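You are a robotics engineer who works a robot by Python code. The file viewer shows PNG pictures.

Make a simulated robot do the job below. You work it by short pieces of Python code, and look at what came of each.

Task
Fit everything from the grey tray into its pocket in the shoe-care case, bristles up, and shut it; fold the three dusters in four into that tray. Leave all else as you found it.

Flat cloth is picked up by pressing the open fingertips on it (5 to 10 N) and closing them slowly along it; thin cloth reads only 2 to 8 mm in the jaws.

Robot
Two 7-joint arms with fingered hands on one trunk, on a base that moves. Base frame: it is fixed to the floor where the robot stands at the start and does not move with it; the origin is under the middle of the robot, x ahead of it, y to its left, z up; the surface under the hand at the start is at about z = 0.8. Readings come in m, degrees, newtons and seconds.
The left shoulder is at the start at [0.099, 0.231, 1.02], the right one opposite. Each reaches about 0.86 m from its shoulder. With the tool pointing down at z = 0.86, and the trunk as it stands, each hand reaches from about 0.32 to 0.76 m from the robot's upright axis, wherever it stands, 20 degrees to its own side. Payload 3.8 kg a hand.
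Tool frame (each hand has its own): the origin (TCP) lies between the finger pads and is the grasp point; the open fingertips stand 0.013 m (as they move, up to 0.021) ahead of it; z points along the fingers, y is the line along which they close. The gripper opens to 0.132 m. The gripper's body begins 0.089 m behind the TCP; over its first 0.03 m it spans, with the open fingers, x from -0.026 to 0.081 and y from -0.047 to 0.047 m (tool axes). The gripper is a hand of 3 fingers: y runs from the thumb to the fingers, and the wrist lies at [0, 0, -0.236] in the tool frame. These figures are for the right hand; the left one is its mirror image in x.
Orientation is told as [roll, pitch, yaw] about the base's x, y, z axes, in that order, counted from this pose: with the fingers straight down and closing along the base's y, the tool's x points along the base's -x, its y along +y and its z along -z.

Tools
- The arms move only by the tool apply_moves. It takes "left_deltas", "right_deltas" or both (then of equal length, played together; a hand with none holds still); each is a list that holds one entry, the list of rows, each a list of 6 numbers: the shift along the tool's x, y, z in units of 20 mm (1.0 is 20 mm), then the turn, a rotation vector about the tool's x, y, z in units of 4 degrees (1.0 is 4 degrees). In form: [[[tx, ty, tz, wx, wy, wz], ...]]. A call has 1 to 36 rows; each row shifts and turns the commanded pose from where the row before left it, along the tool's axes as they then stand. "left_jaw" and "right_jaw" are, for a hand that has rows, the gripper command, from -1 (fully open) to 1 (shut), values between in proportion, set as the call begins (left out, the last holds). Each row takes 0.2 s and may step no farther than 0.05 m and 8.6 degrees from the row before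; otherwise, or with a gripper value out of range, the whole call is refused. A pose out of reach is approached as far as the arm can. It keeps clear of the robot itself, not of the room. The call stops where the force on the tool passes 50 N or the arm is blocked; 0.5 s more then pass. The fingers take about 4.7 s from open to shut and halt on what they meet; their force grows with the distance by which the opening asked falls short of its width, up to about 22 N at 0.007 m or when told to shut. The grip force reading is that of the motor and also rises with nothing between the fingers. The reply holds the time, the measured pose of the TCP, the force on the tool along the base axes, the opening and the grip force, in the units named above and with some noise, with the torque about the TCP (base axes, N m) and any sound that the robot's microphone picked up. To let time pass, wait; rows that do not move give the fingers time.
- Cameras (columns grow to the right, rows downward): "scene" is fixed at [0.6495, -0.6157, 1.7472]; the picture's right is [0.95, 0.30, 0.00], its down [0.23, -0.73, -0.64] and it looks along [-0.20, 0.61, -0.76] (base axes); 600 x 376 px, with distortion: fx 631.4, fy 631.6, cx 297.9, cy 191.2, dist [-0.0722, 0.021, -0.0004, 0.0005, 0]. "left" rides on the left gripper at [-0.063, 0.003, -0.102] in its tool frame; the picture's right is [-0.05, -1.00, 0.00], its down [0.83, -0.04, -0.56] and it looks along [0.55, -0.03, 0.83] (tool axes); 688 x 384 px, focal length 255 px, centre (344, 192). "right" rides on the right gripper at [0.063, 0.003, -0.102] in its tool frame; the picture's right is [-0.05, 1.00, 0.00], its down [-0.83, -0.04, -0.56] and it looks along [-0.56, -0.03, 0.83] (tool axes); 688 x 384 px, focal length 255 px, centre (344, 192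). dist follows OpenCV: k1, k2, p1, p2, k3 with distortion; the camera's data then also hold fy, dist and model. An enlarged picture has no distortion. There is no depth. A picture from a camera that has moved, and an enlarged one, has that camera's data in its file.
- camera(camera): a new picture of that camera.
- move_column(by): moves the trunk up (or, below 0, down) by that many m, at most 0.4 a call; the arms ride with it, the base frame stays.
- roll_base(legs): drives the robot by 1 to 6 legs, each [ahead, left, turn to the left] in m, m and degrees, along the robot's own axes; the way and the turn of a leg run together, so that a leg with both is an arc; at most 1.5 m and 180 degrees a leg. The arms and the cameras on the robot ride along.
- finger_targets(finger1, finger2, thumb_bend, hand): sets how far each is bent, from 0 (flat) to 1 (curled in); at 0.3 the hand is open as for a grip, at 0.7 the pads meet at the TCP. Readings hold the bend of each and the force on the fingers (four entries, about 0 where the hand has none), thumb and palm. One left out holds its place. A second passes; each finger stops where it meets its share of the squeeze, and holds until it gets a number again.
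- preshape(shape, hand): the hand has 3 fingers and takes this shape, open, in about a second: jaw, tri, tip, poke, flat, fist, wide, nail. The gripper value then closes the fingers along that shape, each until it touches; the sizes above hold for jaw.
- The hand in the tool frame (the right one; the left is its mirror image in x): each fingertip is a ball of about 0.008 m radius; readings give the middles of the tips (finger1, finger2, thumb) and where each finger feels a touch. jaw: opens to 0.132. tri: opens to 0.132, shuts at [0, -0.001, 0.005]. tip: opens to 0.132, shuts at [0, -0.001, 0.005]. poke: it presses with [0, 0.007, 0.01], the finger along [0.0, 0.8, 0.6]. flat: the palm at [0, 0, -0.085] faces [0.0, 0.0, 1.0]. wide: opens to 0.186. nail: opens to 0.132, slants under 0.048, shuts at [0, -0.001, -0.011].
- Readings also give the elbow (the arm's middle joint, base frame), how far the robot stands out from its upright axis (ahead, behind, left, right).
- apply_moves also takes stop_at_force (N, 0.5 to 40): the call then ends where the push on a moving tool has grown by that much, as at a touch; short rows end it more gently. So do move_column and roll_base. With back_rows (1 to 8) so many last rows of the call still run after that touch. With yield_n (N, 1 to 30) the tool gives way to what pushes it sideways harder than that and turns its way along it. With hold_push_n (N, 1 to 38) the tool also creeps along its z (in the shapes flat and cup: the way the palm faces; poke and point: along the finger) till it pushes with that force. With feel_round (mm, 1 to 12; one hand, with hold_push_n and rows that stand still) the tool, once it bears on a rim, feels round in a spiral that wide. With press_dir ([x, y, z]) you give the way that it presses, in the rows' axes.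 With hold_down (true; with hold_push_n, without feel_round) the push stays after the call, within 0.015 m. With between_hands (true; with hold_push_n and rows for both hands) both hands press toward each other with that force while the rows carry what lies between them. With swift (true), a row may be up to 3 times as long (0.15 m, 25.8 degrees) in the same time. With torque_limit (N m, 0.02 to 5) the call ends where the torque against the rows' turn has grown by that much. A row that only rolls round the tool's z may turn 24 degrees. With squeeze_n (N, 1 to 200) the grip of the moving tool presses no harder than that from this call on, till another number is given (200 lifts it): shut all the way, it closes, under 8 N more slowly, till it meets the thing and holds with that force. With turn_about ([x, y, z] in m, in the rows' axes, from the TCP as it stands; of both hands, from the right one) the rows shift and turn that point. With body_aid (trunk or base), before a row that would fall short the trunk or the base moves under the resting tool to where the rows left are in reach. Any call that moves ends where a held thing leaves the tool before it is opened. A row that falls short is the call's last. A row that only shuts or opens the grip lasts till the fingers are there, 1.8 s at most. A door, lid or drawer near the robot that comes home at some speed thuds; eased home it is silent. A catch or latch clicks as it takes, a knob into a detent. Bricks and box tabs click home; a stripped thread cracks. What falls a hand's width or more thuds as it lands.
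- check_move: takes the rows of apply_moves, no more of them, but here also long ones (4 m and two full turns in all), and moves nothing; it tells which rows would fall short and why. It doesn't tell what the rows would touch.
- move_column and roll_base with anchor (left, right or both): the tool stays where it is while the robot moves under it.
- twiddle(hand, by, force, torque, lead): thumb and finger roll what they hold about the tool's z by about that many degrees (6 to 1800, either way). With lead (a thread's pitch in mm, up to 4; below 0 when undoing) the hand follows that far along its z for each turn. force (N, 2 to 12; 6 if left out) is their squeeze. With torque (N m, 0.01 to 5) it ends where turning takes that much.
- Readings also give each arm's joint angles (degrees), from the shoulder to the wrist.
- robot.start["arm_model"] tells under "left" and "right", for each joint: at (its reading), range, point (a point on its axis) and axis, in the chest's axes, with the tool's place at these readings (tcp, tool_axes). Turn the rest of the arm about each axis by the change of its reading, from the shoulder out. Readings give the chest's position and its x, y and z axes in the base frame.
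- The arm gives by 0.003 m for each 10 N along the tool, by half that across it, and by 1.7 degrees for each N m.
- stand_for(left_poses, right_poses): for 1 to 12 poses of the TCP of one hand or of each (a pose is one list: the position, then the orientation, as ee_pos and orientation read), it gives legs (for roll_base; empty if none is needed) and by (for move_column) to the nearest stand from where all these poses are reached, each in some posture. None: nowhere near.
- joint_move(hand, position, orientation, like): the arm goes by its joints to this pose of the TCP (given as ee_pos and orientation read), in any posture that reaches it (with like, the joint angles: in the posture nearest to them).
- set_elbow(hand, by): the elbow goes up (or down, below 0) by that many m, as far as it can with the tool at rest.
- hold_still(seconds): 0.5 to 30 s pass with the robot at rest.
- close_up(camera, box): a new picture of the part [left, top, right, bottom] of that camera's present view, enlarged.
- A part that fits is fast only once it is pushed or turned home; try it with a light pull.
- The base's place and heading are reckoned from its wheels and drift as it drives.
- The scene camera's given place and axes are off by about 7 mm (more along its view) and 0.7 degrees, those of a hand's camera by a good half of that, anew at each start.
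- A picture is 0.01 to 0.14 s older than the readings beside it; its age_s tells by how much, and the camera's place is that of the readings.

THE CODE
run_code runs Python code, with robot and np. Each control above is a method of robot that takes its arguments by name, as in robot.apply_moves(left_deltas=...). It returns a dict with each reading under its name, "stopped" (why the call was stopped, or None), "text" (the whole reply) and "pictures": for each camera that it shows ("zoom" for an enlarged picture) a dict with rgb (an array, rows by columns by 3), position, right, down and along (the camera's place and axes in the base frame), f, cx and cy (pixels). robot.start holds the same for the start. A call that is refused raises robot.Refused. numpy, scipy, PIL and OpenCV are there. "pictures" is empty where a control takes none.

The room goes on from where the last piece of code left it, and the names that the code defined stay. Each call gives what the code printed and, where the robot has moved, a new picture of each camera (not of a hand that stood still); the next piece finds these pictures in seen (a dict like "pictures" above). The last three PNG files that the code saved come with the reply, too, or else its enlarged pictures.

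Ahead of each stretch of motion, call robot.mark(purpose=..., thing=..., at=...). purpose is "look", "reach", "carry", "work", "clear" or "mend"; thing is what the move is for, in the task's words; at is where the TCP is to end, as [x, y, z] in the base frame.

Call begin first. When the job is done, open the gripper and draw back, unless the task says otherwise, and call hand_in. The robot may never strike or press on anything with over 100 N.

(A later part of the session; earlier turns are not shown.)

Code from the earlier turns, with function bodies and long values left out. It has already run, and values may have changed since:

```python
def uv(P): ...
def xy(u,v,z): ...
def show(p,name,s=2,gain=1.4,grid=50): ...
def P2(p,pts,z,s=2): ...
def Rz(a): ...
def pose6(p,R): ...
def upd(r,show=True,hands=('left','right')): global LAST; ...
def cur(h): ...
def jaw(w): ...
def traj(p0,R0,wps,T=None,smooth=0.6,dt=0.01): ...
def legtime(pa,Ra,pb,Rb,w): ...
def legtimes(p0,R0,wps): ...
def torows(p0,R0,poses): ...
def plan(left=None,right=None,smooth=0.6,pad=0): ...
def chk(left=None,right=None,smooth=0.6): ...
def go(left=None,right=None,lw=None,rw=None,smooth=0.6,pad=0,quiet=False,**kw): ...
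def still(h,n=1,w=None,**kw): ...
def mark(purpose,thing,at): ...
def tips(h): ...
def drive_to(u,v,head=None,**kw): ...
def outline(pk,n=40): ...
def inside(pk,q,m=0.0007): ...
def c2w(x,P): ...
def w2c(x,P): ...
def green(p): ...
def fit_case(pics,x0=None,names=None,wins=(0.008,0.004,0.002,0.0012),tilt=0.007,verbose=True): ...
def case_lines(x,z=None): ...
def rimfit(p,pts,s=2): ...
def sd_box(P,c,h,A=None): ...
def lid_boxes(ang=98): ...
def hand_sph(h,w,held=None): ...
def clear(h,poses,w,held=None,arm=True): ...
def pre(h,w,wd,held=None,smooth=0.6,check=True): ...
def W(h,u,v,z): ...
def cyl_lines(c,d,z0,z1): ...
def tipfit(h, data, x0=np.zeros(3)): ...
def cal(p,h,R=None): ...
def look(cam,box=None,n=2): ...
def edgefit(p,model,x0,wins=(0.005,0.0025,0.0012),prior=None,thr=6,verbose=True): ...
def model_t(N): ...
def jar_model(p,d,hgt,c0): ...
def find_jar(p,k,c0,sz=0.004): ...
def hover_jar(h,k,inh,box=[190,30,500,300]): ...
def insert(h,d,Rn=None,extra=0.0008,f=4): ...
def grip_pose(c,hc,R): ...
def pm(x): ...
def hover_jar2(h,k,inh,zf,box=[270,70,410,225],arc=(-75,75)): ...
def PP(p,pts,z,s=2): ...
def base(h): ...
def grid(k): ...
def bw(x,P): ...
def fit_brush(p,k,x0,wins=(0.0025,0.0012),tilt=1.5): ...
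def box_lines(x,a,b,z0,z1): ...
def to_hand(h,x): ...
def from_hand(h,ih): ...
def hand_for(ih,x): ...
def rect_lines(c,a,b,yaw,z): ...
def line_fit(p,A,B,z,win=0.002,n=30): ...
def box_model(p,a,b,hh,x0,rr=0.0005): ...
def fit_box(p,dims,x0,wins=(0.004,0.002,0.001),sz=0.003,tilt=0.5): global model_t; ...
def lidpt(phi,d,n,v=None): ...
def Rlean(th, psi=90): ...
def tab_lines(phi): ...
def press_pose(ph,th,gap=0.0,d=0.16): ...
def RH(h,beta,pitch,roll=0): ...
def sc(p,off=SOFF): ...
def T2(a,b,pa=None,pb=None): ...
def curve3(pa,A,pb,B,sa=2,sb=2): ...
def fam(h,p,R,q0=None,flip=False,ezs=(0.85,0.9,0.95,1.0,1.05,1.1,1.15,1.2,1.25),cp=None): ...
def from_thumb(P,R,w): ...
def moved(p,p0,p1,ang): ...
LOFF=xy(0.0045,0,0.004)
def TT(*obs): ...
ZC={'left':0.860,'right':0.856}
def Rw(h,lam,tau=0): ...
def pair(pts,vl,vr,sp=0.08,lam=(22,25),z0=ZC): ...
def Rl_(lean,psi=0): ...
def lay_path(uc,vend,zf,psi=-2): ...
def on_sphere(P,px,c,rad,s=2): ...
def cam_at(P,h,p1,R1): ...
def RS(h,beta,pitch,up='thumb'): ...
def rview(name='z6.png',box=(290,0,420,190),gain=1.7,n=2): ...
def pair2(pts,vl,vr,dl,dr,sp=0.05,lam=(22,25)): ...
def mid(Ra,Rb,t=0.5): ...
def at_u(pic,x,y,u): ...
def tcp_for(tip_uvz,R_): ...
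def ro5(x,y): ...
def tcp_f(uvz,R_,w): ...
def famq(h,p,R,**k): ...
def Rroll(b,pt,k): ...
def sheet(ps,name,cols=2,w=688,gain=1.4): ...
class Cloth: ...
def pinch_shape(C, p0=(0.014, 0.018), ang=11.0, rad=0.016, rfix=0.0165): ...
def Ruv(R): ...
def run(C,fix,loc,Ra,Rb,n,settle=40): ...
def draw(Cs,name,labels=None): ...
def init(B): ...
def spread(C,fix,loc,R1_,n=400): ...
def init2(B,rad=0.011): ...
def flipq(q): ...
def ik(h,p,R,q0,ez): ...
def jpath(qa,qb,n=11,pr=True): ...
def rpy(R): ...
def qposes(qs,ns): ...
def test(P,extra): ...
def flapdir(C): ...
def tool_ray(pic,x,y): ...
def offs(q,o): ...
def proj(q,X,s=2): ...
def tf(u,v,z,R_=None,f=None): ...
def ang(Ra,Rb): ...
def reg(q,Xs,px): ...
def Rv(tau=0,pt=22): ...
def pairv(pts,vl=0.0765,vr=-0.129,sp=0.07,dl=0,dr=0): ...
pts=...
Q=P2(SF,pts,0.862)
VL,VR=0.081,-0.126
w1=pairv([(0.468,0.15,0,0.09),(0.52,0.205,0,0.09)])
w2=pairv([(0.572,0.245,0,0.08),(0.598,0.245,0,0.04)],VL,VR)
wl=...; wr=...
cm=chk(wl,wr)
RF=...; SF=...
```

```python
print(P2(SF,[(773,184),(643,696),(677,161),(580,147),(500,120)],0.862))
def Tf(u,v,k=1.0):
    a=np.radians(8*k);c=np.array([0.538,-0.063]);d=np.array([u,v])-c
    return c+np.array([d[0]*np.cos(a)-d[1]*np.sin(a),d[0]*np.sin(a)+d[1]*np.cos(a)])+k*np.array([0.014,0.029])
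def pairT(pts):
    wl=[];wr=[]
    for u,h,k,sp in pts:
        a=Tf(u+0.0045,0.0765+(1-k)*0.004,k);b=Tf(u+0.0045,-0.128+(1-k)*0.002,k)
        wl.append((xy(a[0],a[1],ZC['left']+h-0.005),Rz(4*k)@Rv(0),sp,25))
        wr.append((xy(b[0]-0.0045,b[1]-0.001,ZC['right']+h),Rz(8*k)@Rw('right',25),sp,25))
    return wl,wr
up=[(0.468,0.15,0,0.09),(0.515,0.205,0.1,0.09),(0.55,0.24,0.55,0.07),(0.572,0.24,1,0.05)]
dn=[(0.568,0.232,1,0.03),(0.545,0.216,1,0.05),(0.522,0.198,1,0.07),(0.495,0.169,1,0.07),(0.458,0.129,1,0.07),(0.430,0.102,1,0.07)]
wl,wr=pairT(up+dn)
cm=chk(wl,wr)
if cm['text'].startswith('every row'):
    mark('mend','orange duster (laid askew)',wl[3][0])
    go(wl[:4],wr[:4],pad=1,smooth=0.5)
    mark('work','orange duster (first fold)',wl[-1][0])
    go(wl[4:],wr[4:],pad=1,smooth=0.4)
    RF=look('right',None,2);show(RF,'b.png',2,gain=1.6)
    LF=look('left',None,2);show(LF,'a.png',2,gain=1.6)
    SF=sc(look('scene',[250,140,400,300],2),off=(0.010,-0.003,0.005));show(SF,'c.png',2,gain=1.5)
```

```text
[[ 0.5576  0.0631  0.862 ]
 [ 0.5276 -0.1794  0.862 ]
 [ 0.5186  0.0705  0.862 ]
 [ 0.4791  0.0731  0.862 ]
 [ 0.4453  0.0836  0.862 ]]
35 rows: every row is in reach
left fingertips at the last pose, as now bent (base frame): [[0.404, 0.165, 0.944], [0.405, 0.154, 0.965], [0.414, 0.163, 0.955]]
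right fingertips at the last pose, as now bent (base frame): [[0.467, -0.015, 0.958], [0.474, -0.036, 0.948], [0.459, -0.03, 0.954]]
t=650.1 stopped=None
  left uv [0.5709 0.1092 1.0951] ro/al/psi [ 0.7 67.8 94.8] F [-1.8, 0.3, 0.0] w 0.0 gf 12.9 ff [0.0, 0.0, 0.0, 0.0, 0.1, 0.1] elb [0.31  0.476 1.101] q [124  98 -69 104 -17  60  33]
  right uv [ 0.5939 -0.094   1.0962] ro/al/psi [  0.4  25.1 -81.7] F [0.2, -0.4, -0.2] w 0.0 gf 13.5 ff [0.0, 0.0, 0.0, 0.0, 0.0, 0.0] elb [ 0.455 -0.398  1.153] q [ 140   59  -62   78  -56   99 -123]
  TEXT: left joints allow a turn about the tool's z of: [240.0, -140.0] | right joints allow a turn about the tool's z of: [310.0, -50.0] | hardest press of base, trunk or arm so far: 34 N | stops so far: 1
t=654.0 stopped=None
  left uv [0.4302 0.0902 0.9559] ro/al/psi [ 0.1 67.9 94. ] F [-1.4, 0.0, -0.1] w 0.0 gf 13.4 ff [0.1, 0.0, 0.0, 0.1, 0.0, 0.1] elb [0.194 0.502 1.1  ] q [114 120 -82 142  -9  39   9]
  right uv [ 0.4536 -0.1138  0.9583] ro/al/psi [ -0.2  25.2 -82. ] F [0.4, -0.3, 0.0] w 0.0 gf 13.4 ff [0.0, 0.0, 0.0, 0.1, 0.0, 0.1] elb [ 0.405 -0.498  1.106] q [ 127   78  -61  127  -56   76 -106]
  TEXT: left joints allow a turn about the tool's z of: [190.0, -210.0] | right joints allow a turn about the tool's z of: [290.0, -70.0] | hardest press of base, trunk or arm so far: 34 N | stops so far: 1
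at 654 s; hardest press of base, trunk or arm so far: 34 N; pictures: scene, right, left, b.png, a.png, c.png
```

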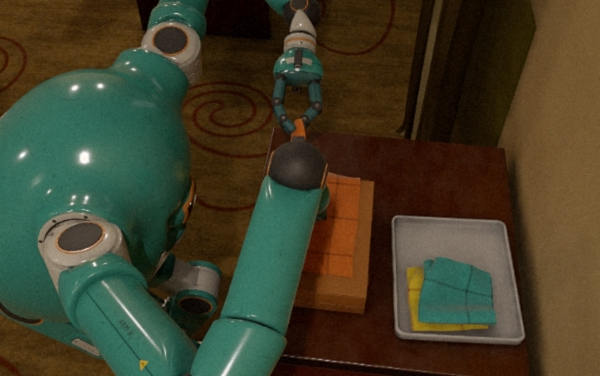

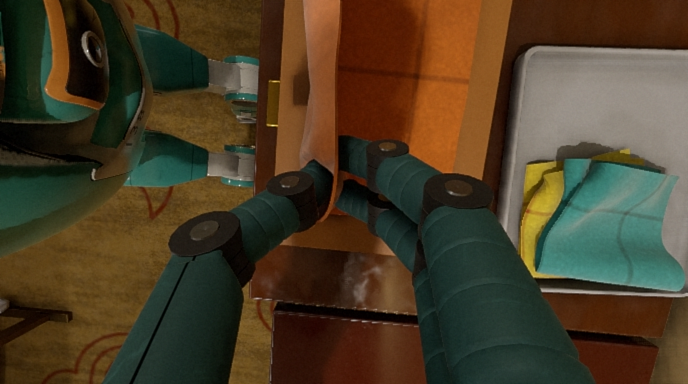

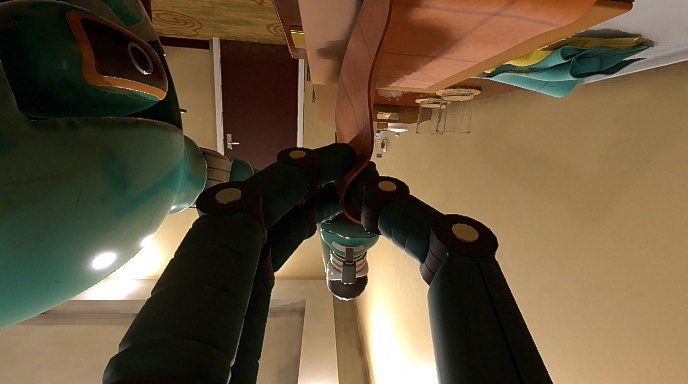

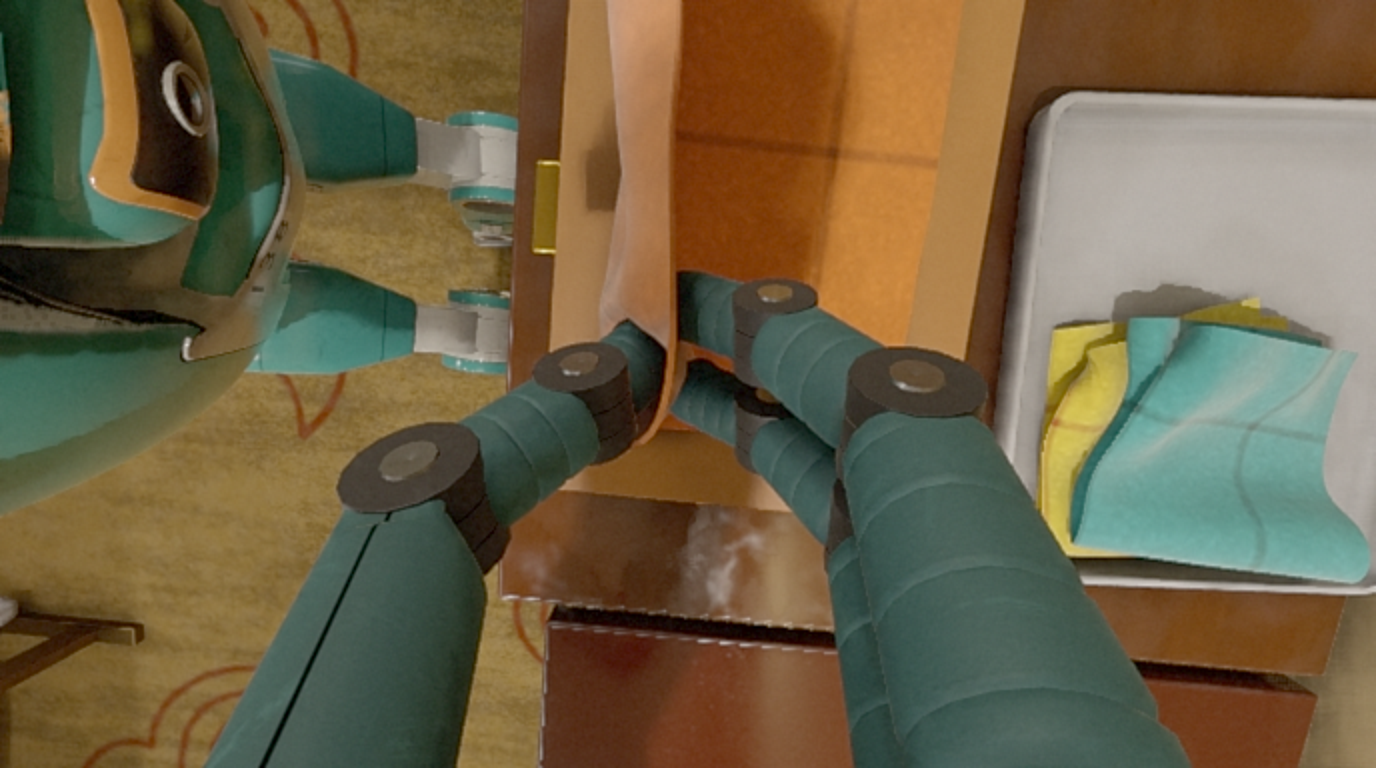

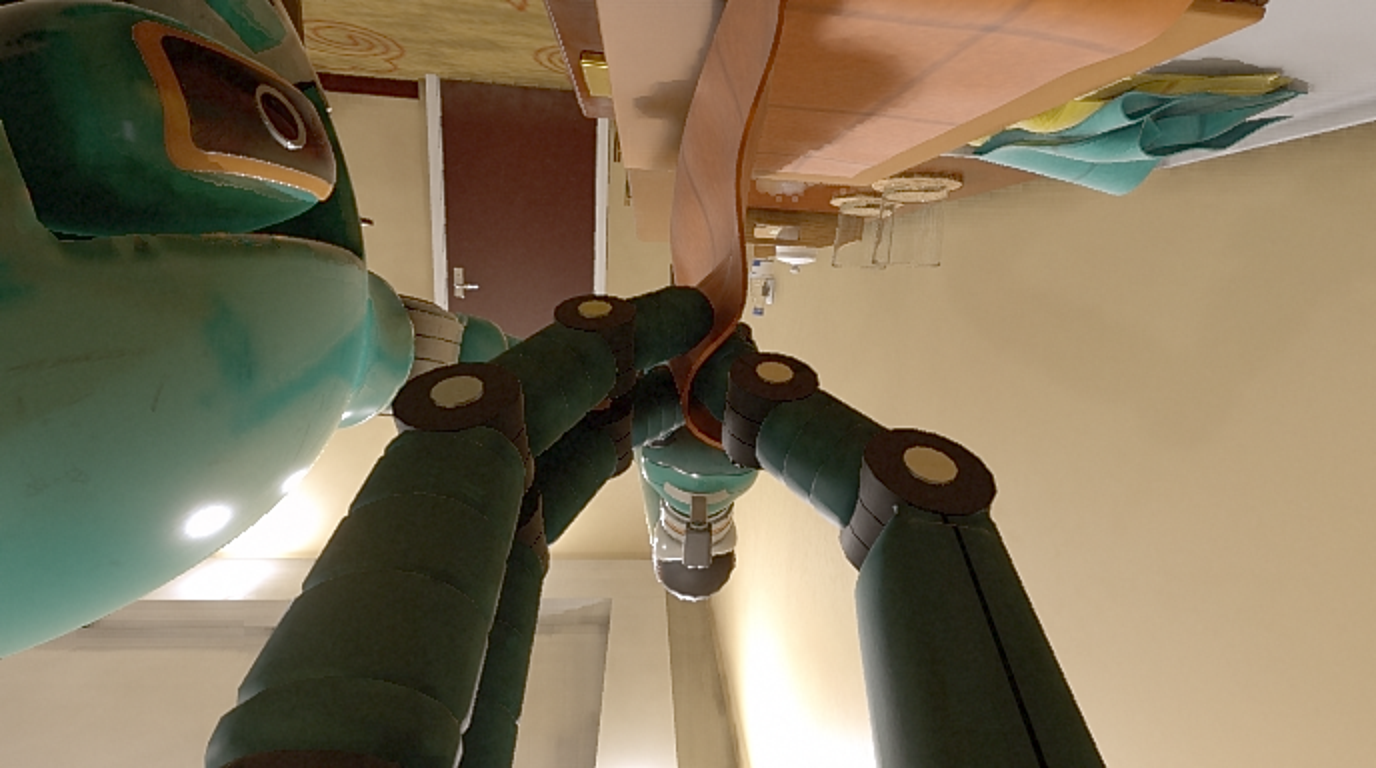

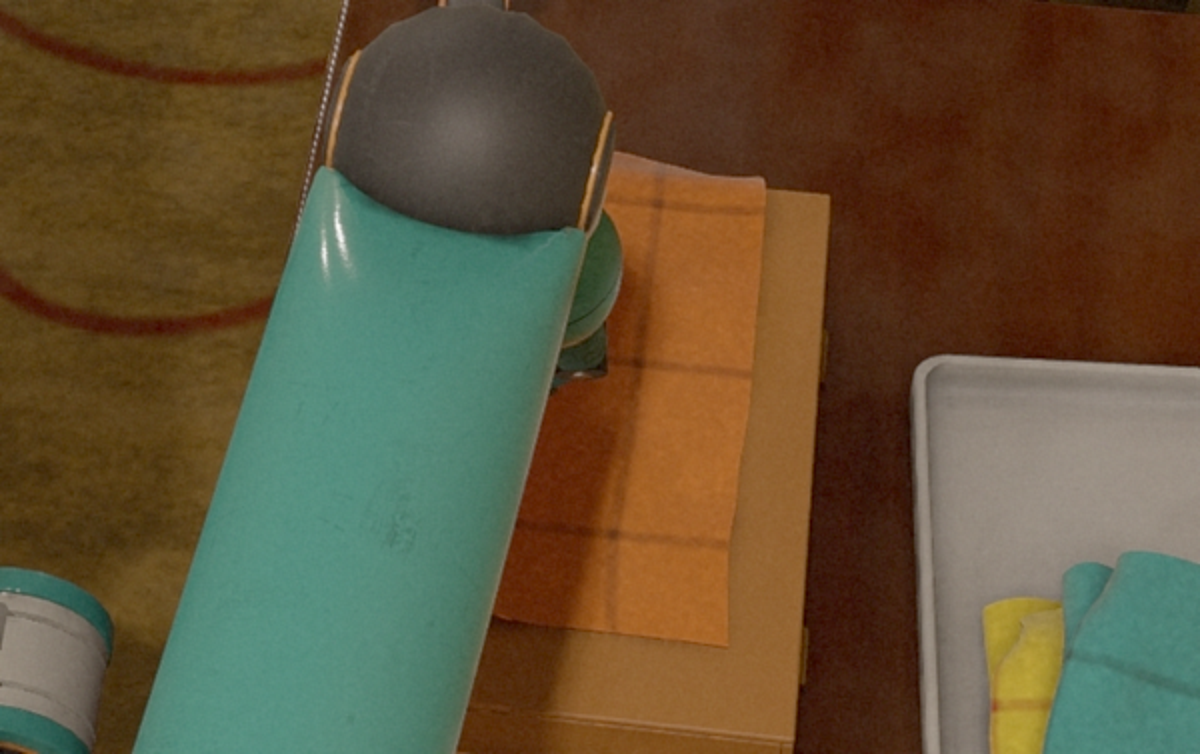

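```python
pts=[(766,178),(762,212),(750,374),(729,545),(727,646),(657,204),(639,365),(614,536),(612,632),(497,617)]
for a,b in zip(pts,P2(SF,pts,0.862)): print(a,b)
print(P2(RF,[(960,10),(937,162),(908,335),(833,153),(680,134),(690,430)],0.858))
Zp=sc(look('scene',[270,95,330,160],3),off=(0.010,-0.003,0.005));show(Zp,'c.png',2,gain=1.5)
```

```text
(766, 178) [0.5547 0.066  0.862 ]
(762, 212) [0.5542 0.0478 0.862 ]
(750, 374) [ 0.555  -0.0336  0.862 ]
(729, 545) [ 0.5527 -0.1125  0.862 ]
(727, 646) [ 0.5551 -0.1553  0.862 ]
(657, 204) [0.5126 0.0467 0.862 ]
(639, 365) [ 0.5129 -0.0347  0.862 ]
(614, 536) [ 0.5111 -0.1138  0.862 ]
(612, 632) [ 0.5143 -0.1547  0.862 ]
(497, 617) [ 0.4732 -0.1537  0.862 ]
[[ 0.5452  0.0186  0.858 ]
 [ 0.5457 -0.0362  0.858 ]
 [ 0.5452 -0.1046  0.858 ]
 [ 0.5047 -0.0364  0.858 ]
 [ 0.4437 -0.0346  0.858 ]
 [ 0.4591 -0.1539  0.858 ]]
at 654 s; hardest press of base, trunk or arm so far: 34 N; pictures: c.png
```

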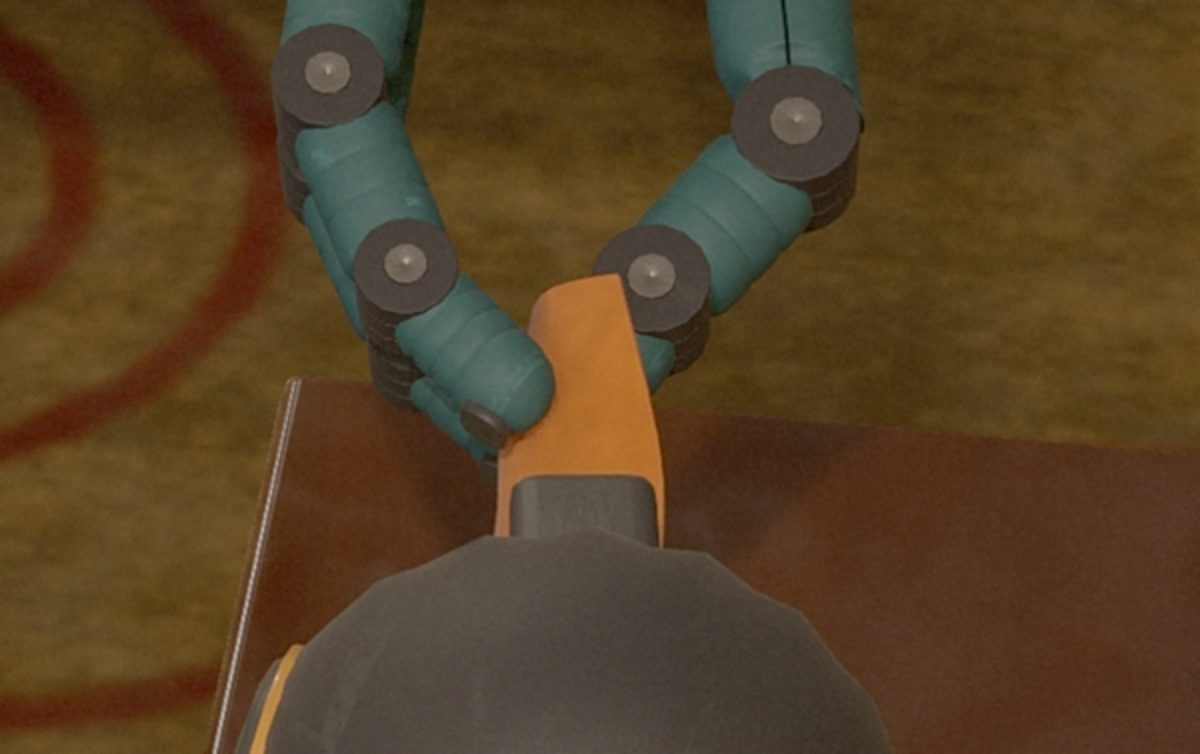

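```python
Lp=[(0.452,0.084,0.091,8,3),(0.482,0.078,0.072,20,1.5),(0.505,0.0755,0.050,30,0.5),(0.5175,0.0745,0.032,35,0)]
Rp_=[(0.459,-0.122,0.094,8,5),(0.478,-0.129,0.075,20,2.5),(0.4985,-0.132,0.052,30,1),(0.5115,-0.1325,0.033,35,0)]
wl=[(xy(u,v,ZC['left']+h),Rz(k)@Rv(t),0.05,25) for u,v,h,t,k in Lp]
wr=[(xy(u,v,ZC['right']+h),Rz(k)@Rw('right',25,t),0.05,25) for u,v,h,t,k in Rp_]
cm=chk(wl,wr)
if cm['text'].startswith('every row'):
    mark('work','orange duster (first fold)',wl[-1][0])
    go(wl,wr)
    RF=look('right',None,2);show(RF,'b.png',2,gain=1.6)
    LF=look('left',None,2);show(LF,'a.png',2,gain=1.6)
    SF=sc(look('scene',[250,130,400,290],2),off=(0.010,-0.003,0.005));show(SF,'c.png',2,gain=1.5)
```

```text
15 rows: every row is in reach
left fingertips at the last pose, as now bent (base frame): [[0.486, 0.165, 0.884], [0.499, 0.156, 0.903], [0.5, 0.163, 0.888]]
right fingertips at the last pose, as now bent (base frame): [[0.529, -0.025, 0.886], [0.527, -0.047, 0.878], [0.519, -0.038, 0.889]]
t=657.6 stopped=None
  left uv [0.5182 0.0747 0.8928] ro/al/psi [ 62.   49.6 145. ] F [-1.4, -0.4, -0.3] w 0.0 gf 13.6 ff [0.0, 0.0, 0.0, 0.0, 0.0, 0.1] elb [0.344 0.471 1.051] q [107  91 -85 111  -6  56  28]
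  right uv [ 0.5116 -0.1334  0.8891] ro/al/psi [ -37.8   20.  -105. ] F [-0.2, -0.4, 0.4] w 0.0 gf 12.8 ff [0.0, 0.0, 0.0, 0.1, 0.0, 0.1] elb [ 0.449 -0.466  1.043] q [ 115   68  -70   98  -42   89 -114]
  TEXT: left joints allow a turn about the tool's z of: [250.0, -170.0] | right joints allow a turn about the tool's z of: [320.0, -70.0] | hardest press of base, trunk or arm so far: 34 N | stops so far: 1
at 658 s; hardest press of base, trunk or arm so far: 34 N; pictures: scene, right, left, b.png, a.png, c.png
```

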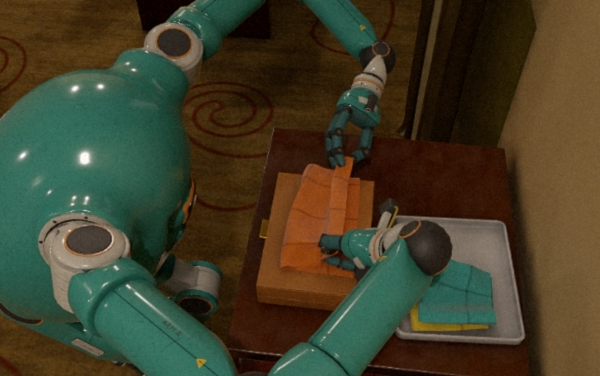

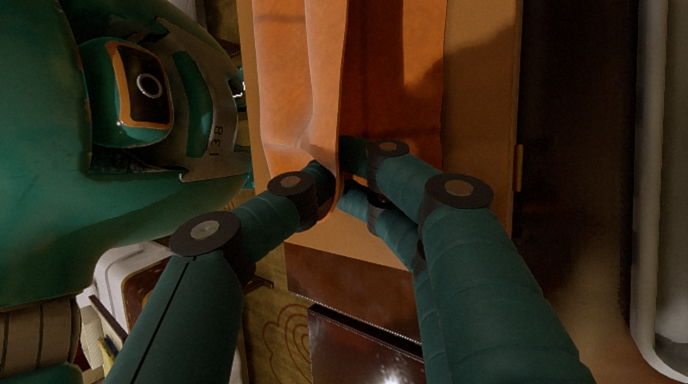

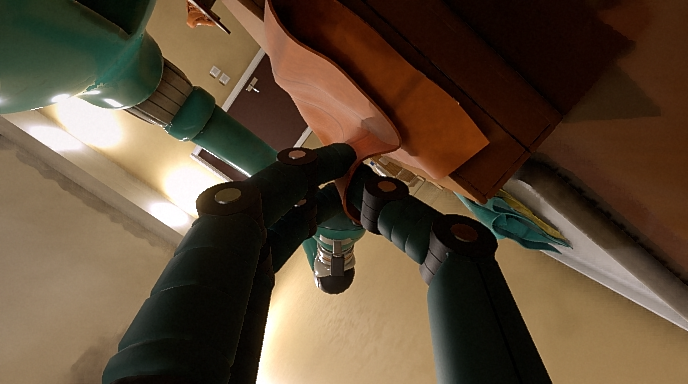

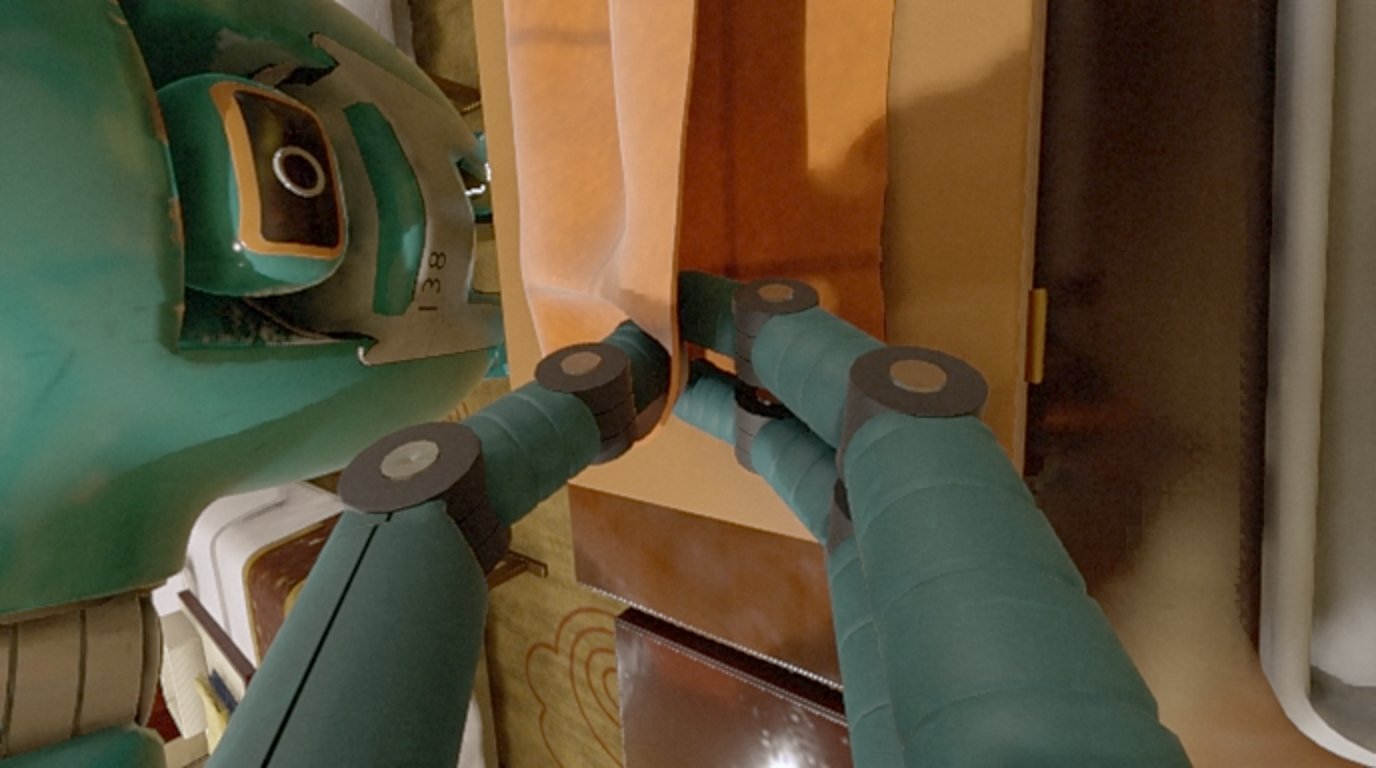

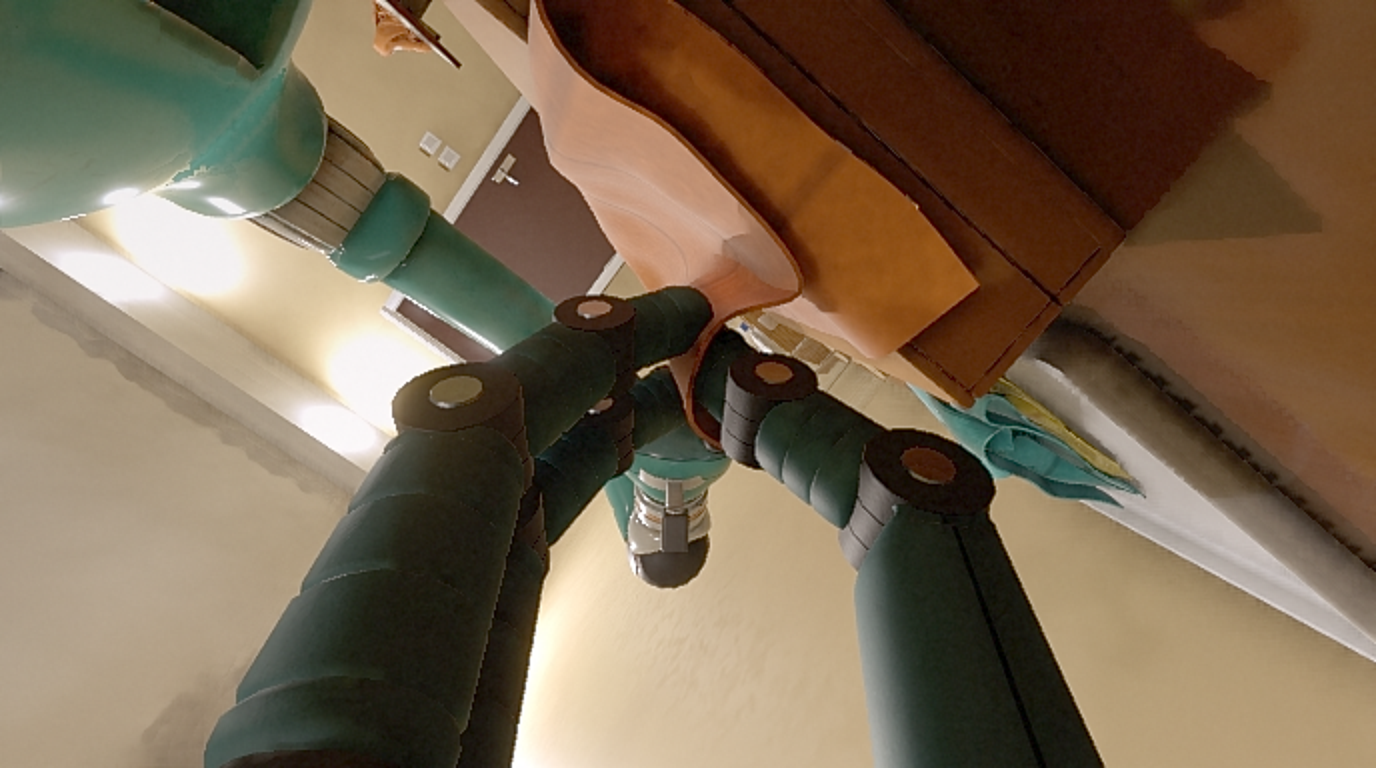

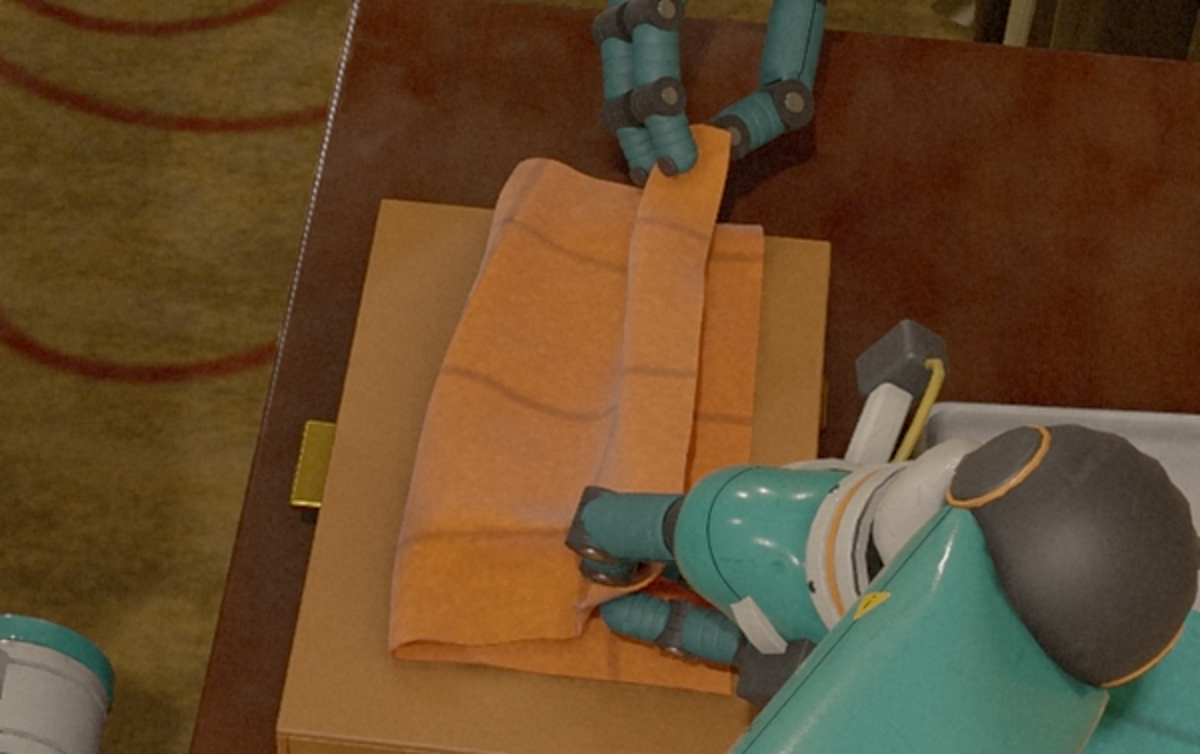

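```python
for z in (0.866,0.872):
    print(z,P2(SF,[(522,165),(497,210),(470,290),(440,375),(415,460),(396,555),(389,645)],z).round(4).tolist())
print('far',P2(SF,[(763,227),(752,420),(730,694)],0.862).round(4).tolist())
print('top stripe mid',P2(SF,[(545,163),(510,222)],0.872).round(4).tolist())
print('right edges',P2(SF,[(400,658),(500,668),(614,681)],0.862).round(4).tolist(),P2(SF,[(420,641),(500,643),(578,636)],0.868).round(4).tolist())
p,R=cur('left')
print('left top corner',TT((SF,730,132),(LF,720,450)))
print('left low corner',P2(LF,[(978,286)],0.84),P2(LF,[(978,286)],0.835))
```

```text
0.866 [[0.4543, 0.0821, 0.866], [0.4473, 0.0567, 0.866], [0.4419, 0.0138, 0.866], [0.436, -0.0297, 0.866], [0.4322, -0.0709, 0.866], [0.4313, -0.1144, 0.866], [0.4344, -0.1531, 0.866]]
0.872 [[0.4549, 0.0767, 0.872], [0.4479, 0.0514, 0.872], [0.4425, 0.0088, 0.872], [0.4367, -0.0344, 0.872], [0.4329, -0.0753, 0.872], [0.432, -0.1185, 0.872], [0.4351, -0.157, 0.872]]
far [[0.5534, 0.0647, 0.862], [0.5555, -0.033, 0.862], [0.556, -0.1555, 0.862]]
top stripe mid [[0.464, 0.0789, 0.872], [0.4538, 0.0457, 0.872]]
right edges [[0.4386, -0.1555, 0.862], [0.4744, -0.1551, 0.862], [0.515, -0.1554, 0.862]] [[0.4453, -0.1514, 0.868], [0.4736, -0.1486, 0.868], [0.5006, -0.1421, 0.868]]
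left top corner (array([0.5354, 0.0759, 0.9025]), [0.0014, 0.0014], array([ 0.0161, -0.0086, -0.0077]))
left low corner [[0.5523 0.0834 0.84  ]] [[0.5592 0.0688 0.835 ]]
at 658 s; hardest press of base, trunk or arm so far: 34 N; pictures: none, as the robot has not moved
```

```python
Lp=[(0.495,0.077,0.062,25,1),(0.455,0.083,0.088,8,3),(0.424,0.087,0.088,0,4),(0.424,0.087,0.082,0,4),(0.448,0.084,0.083,8,3),(0.482,0.078,0.068,20,1.5),(0.505,0.0755,0.049,30,0.5),(0.5185,0.0745,0.032,35,0)]
Rp_=[(0.495,-0.130,0.062,25,1),(0.468,-0.122,0.090,10,4),(0.452,-0.116,0.100,3,7),(0.452,-0.116,0.099,3,7),(0.461,-0.122,0.094,8,5),(0.480,-0.129,0.076,20,2.5),(0.500,-0.132,0.053,30,1),(0.5135,-0.1325,0.033,35,0)]
wl=[(xy(u,v,ZC['left']+h),Rz(k)@Rv(t),0.06,30) for u,v,h,t,k in Lp]
wr=[(xy(u,v,ZC['right']+h),Rz(k)@Rw('right',25,t),0.06,30) for u,v,h,t,k in Rp_]
print([round(float(np.linalg.norm(a[0]-LOFF-b[0])),3) for a,b in zip(wl,wr)])
cm=chk(wl,wr)
if cm['text'].startswith('every row'):
    mark('mend','orange duster (uneven first fold)',wl[3][0])
    go(wl[:4],wr[:4],smooth=0.3)
    mark('work','orange duster (first fold)',wl[-1][0])
    go(wl[4:],wr[4:],smooth=0.5)
    RF=look('right',None,2);show(RF,'b.png',2,gain=1.6)
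    LF=look('left',None,2);show(LF,'a.png',2,gain=1.6)
    SF=sc(look('scene',[250,130,400,290],2),off=(0.010,-0.003,0.005));show(SF,'c.png',2,gain=1.5)
```

```text
[0.207, 0.206, 0.206, 0.206, 0.207, 0.207, 0.208, 0.207]
23 rows: every row is in reach
left fingertips at the last pose, as now bent (base frame): [[0.486, 0.165, 0.883], [0.5, 0.156, 0.901], [0.501, 0.163, 0.887]]
right fingertips at the last pose, as now bent (base frame): [[0.53, -0.024, 0.886], [0.528, -0.046, 0.878], [0.521, -0.037, 0.889]]
t=660.7 stopped=None
  left uv [0.423  0.0868 0.9419] ro/al/psi [ 0.7 68.1 94.4] F [-1.7, -0.2, -0.1] w 0.0 gf 12.9 ff [0.0, 0.0, 0.1, 0.0, 0.0, 0.1] elb [0.195 0.501 1.102] q [108 120 -80 143  -8  37   4]
  right uv [ 0.4515 -0.1157  0.9553] ro/al/psi [ -3.2  24.8 -84.2] F [0.7, -0.3, -0.3] w 0.0 gf 12.8 ff [0.1, 0.0, 0.0, 0.0, 0.0, 0.0] elb [ 0.406 -0.498  1.107] q [ 128   78  -62  126  -54   76 -105]
  TEXT: left joints allow a turn about the tool's z of: [190.0, -220.0] | right joints allow a turn about the tool's z of: [290.0, -70.0] | hardest press of base, trunk or arm so far: 34 N | stops so far: 1
t=663.6 stopped=None
  left uv [0.519  0.0752 0.8918] ro/al/psi [ 61.1  49.7 144.8] F [-1.4, -0.3, -0.3] w 0.0 gf 13.1 ff [0.0, 0.0, 0.1, 0.0, 0.0, 0.1] elb [0.342 0.472 1.052] q [107  92 -85 112  -7  55  28]
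  right uv [ 0.5138 -0.1321  0.889 ] ro/al/psi [ -37.6   20.2 -105. ] F [0.0, 0.0, 0.2] w 0.0 gf 13.3 ff [0.1, 0.1, 0.0, 0.1, 0.1, 0.0] elb [ 0.45  -0.465  1.046] q [ 115   68  -71   97  -42   88 -115]
  TEXT: left joints allow a turn about the tool's z of: [250.0, -170.0] | right joints allow a turn about the tool's z of: [320.0, -70.0] | hardest press of base, trunk or arm so far: 34 N | stops so far: 1
at 665 s; hardest press of base, trunk or arm so far: 34 N; pictures: scene, b.png, a.png, c.png
```

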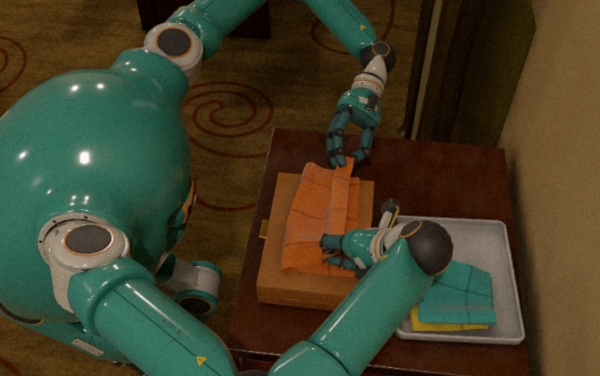

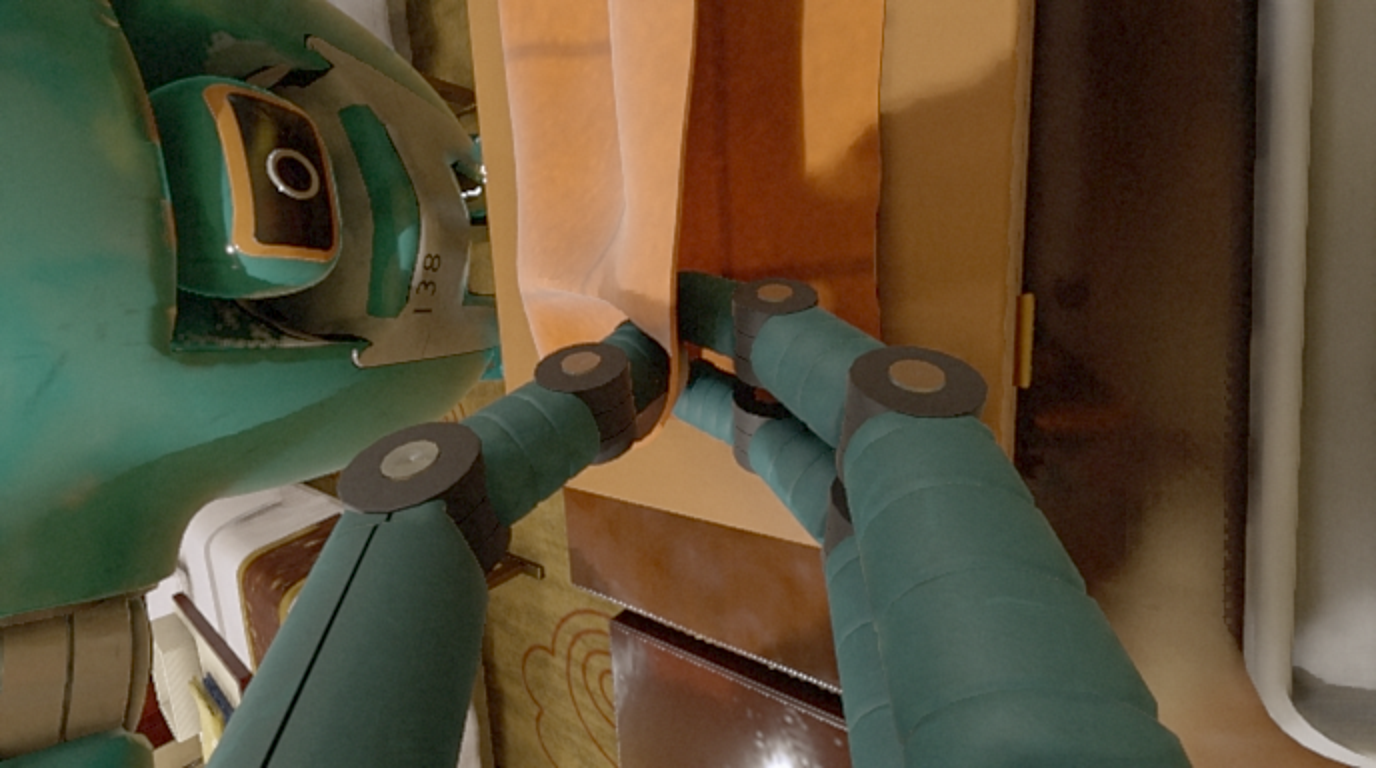

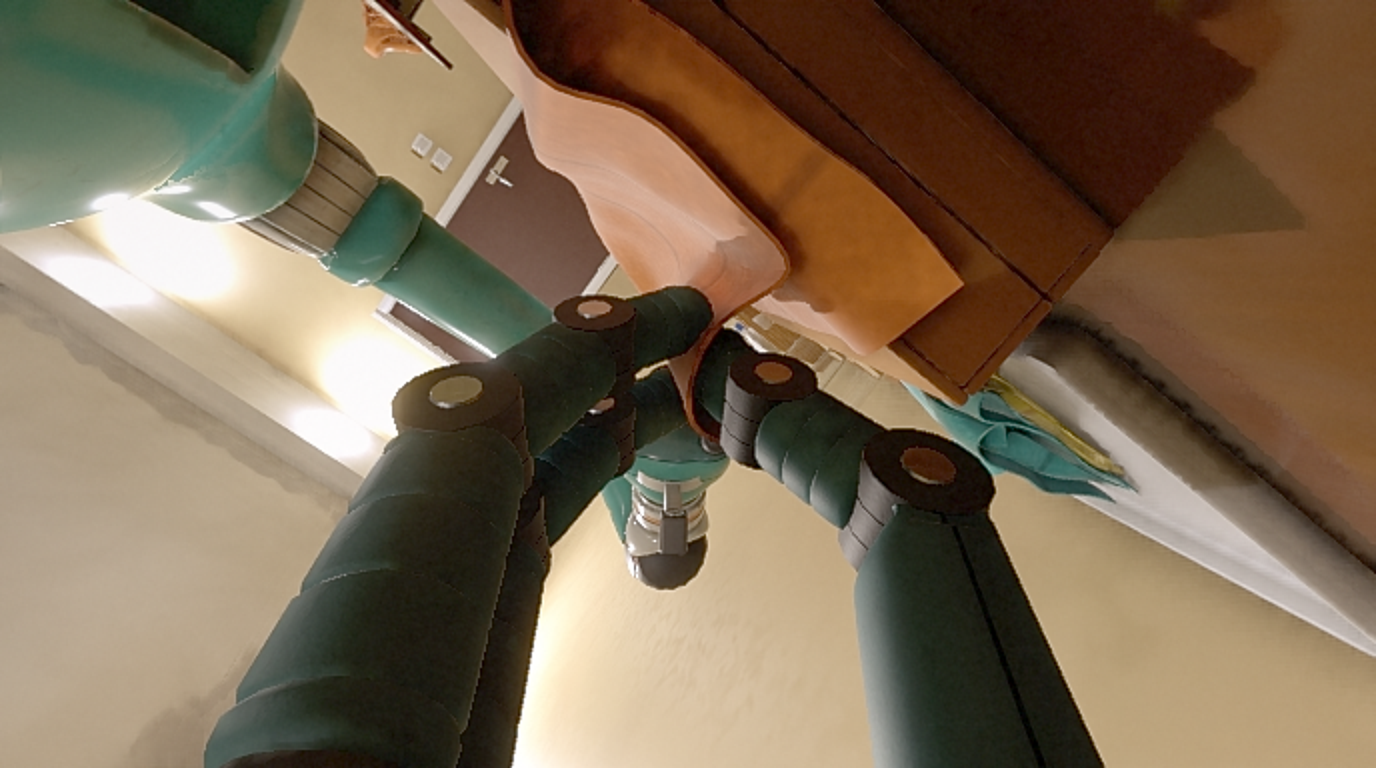

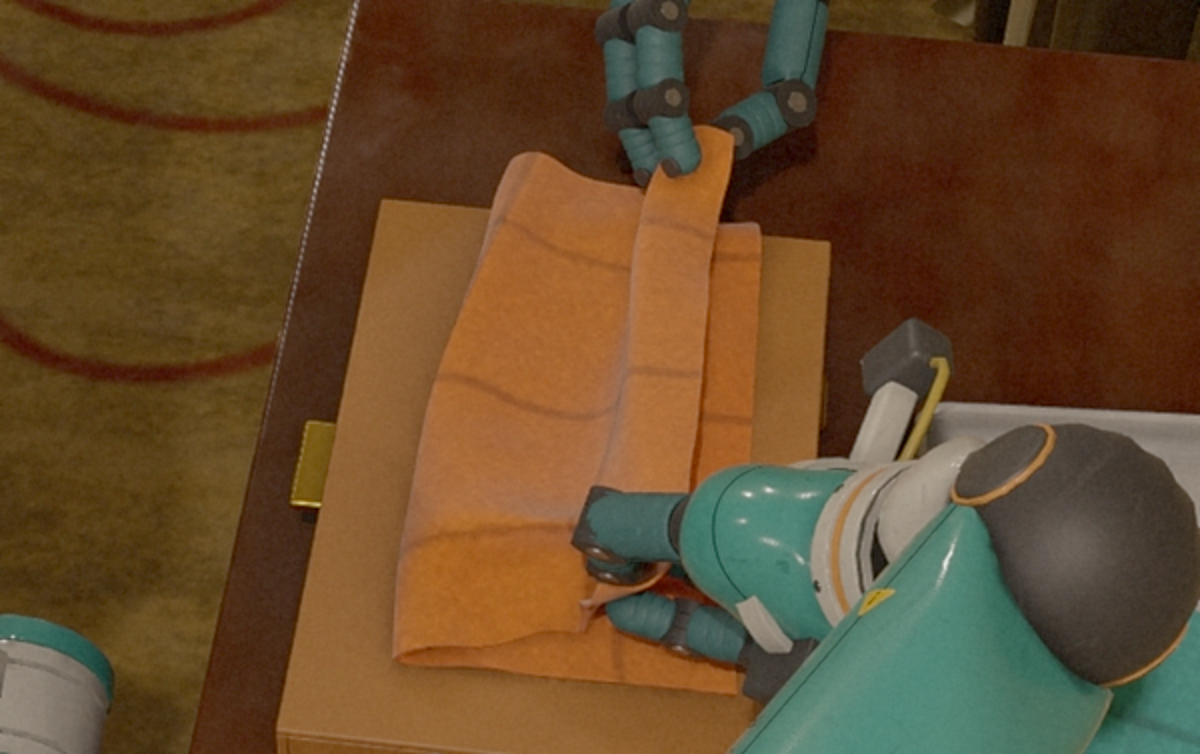

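```python
pl,Rl0=base('left');pr,Rr0=base('right')
ul=uv(pl);ur=uv(pr)
wl=[(xy(ul[0]-0.002,ul[1]+0.032,ul[2]+0.002),Rl0,0.05),(xy(ul[0]-0.003,ul[1]+0.055,ul[2]+0.012),Rl0,0.06)]
wr=[(xy(ur[0]+0.035,ur[1]-0.008,ur[2]+0.006),Rr0,0.05),(xy(ur[0]+0.060,ur[1]-0.04,ur[2]+0.042),Rr0,0.09)]
cm=chk(wl,wr)
if cm['text'].startswith('every row'):
    mark('clear','orange duster',wl[-1][0])
    still(('left','right'),1,w=0.016)
    go(wl,wr)
    S7=sc(look('scene',[250,130,400,290]),off=(0.010,-0.003,0.005));show(S7,'c.png',2)
    L6=look('left');R6=look('right');show(L6,'a.png',2,gain=1.7);show(R6,'b.png',2)
```

```text
10 rows: every row is in reach
left fingertips at the last pose, as now bent (base frame): [[0.475, 0.22, 0.895], [0.488, 0.211, 0.914], [0.489, 0.218, 0.899]]
right fingertips at the last pose, as now bent (base frame): [[0.597, -0.053, 0.928], [0.594, -0.075, 0.92], [0.588, -0.066, 0.93]]
t=666.5 stopped=None
  left uv [0.5194 0.075  0.8919] ro/al/psi [ 61.3  49.5 144.7] F [-1.2, -0.1, -0.2] w 0.0156 gf 0.1 ff [0.0, 0.0, 0.1, 0.1, 0.0, 0.1] elb [0.344 0.471 1.052] q [107  91 -85 111  -7  56  28]
  right uv [ 0.5137 -0.1324  0.8891] ro/al/psi [ -37.5   20.2 -105. ] F [0.0, -0.4, 0.3] w 0.0164 gf 0.2 ff [0.0, 0.1, 0.0, 0.1, 0.1, 0.0] elb [ 0.45  -0.465  1.046] q [ 115   68  -71   98  -42   88 -115]
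  TEXT: left joints allow a turn about the tool's z of: [250.0, -170.0] | right joints allow a turn about the tool's z of: [320.0, -70.0] | hardest press of base, trunk or arm so far: 34 N | stops so far: 1
t=668.9 stopped=None
  left uv [0.5158 0.1307 0.9048] ro/al/psi [ 61.4  49.6 144.7] F [-1.4, -0.1, -0.4] w 0.0155 gf 0.1 ff [0.0, 0.0, 0.0, 0.0, 0.1, 0.1] elb [0.312 0.485 1.061] q [105  98 -84 108  -6  65  26]
  right uv [ 0.5739 -0.1725  0.9302] ro/al/psi [ -37.5   20.2 -105. ] F [-0.2, -0.6, -0.1] w 0.016 gf 0.1 ff [0.1, 0.0, 0.0, 0.1, 0.1, 0.0] elb [ 0.459 -0.448  1.057] q [ 119   65  -69   79  -42  102 -122]
  TEXT: left joints allow a turn about the tool's z of: [250.0, -150.0] | right joints allow a turn about the tool's z of: [330.0, -60.0] | hardest press of base, trunk or arm so far: 34 N | stops so far: 1
at 669 s; hardest press of base, trunk or arm so far: 34 N; pictures: scene, right, left, c.png, a.png, b.png
```

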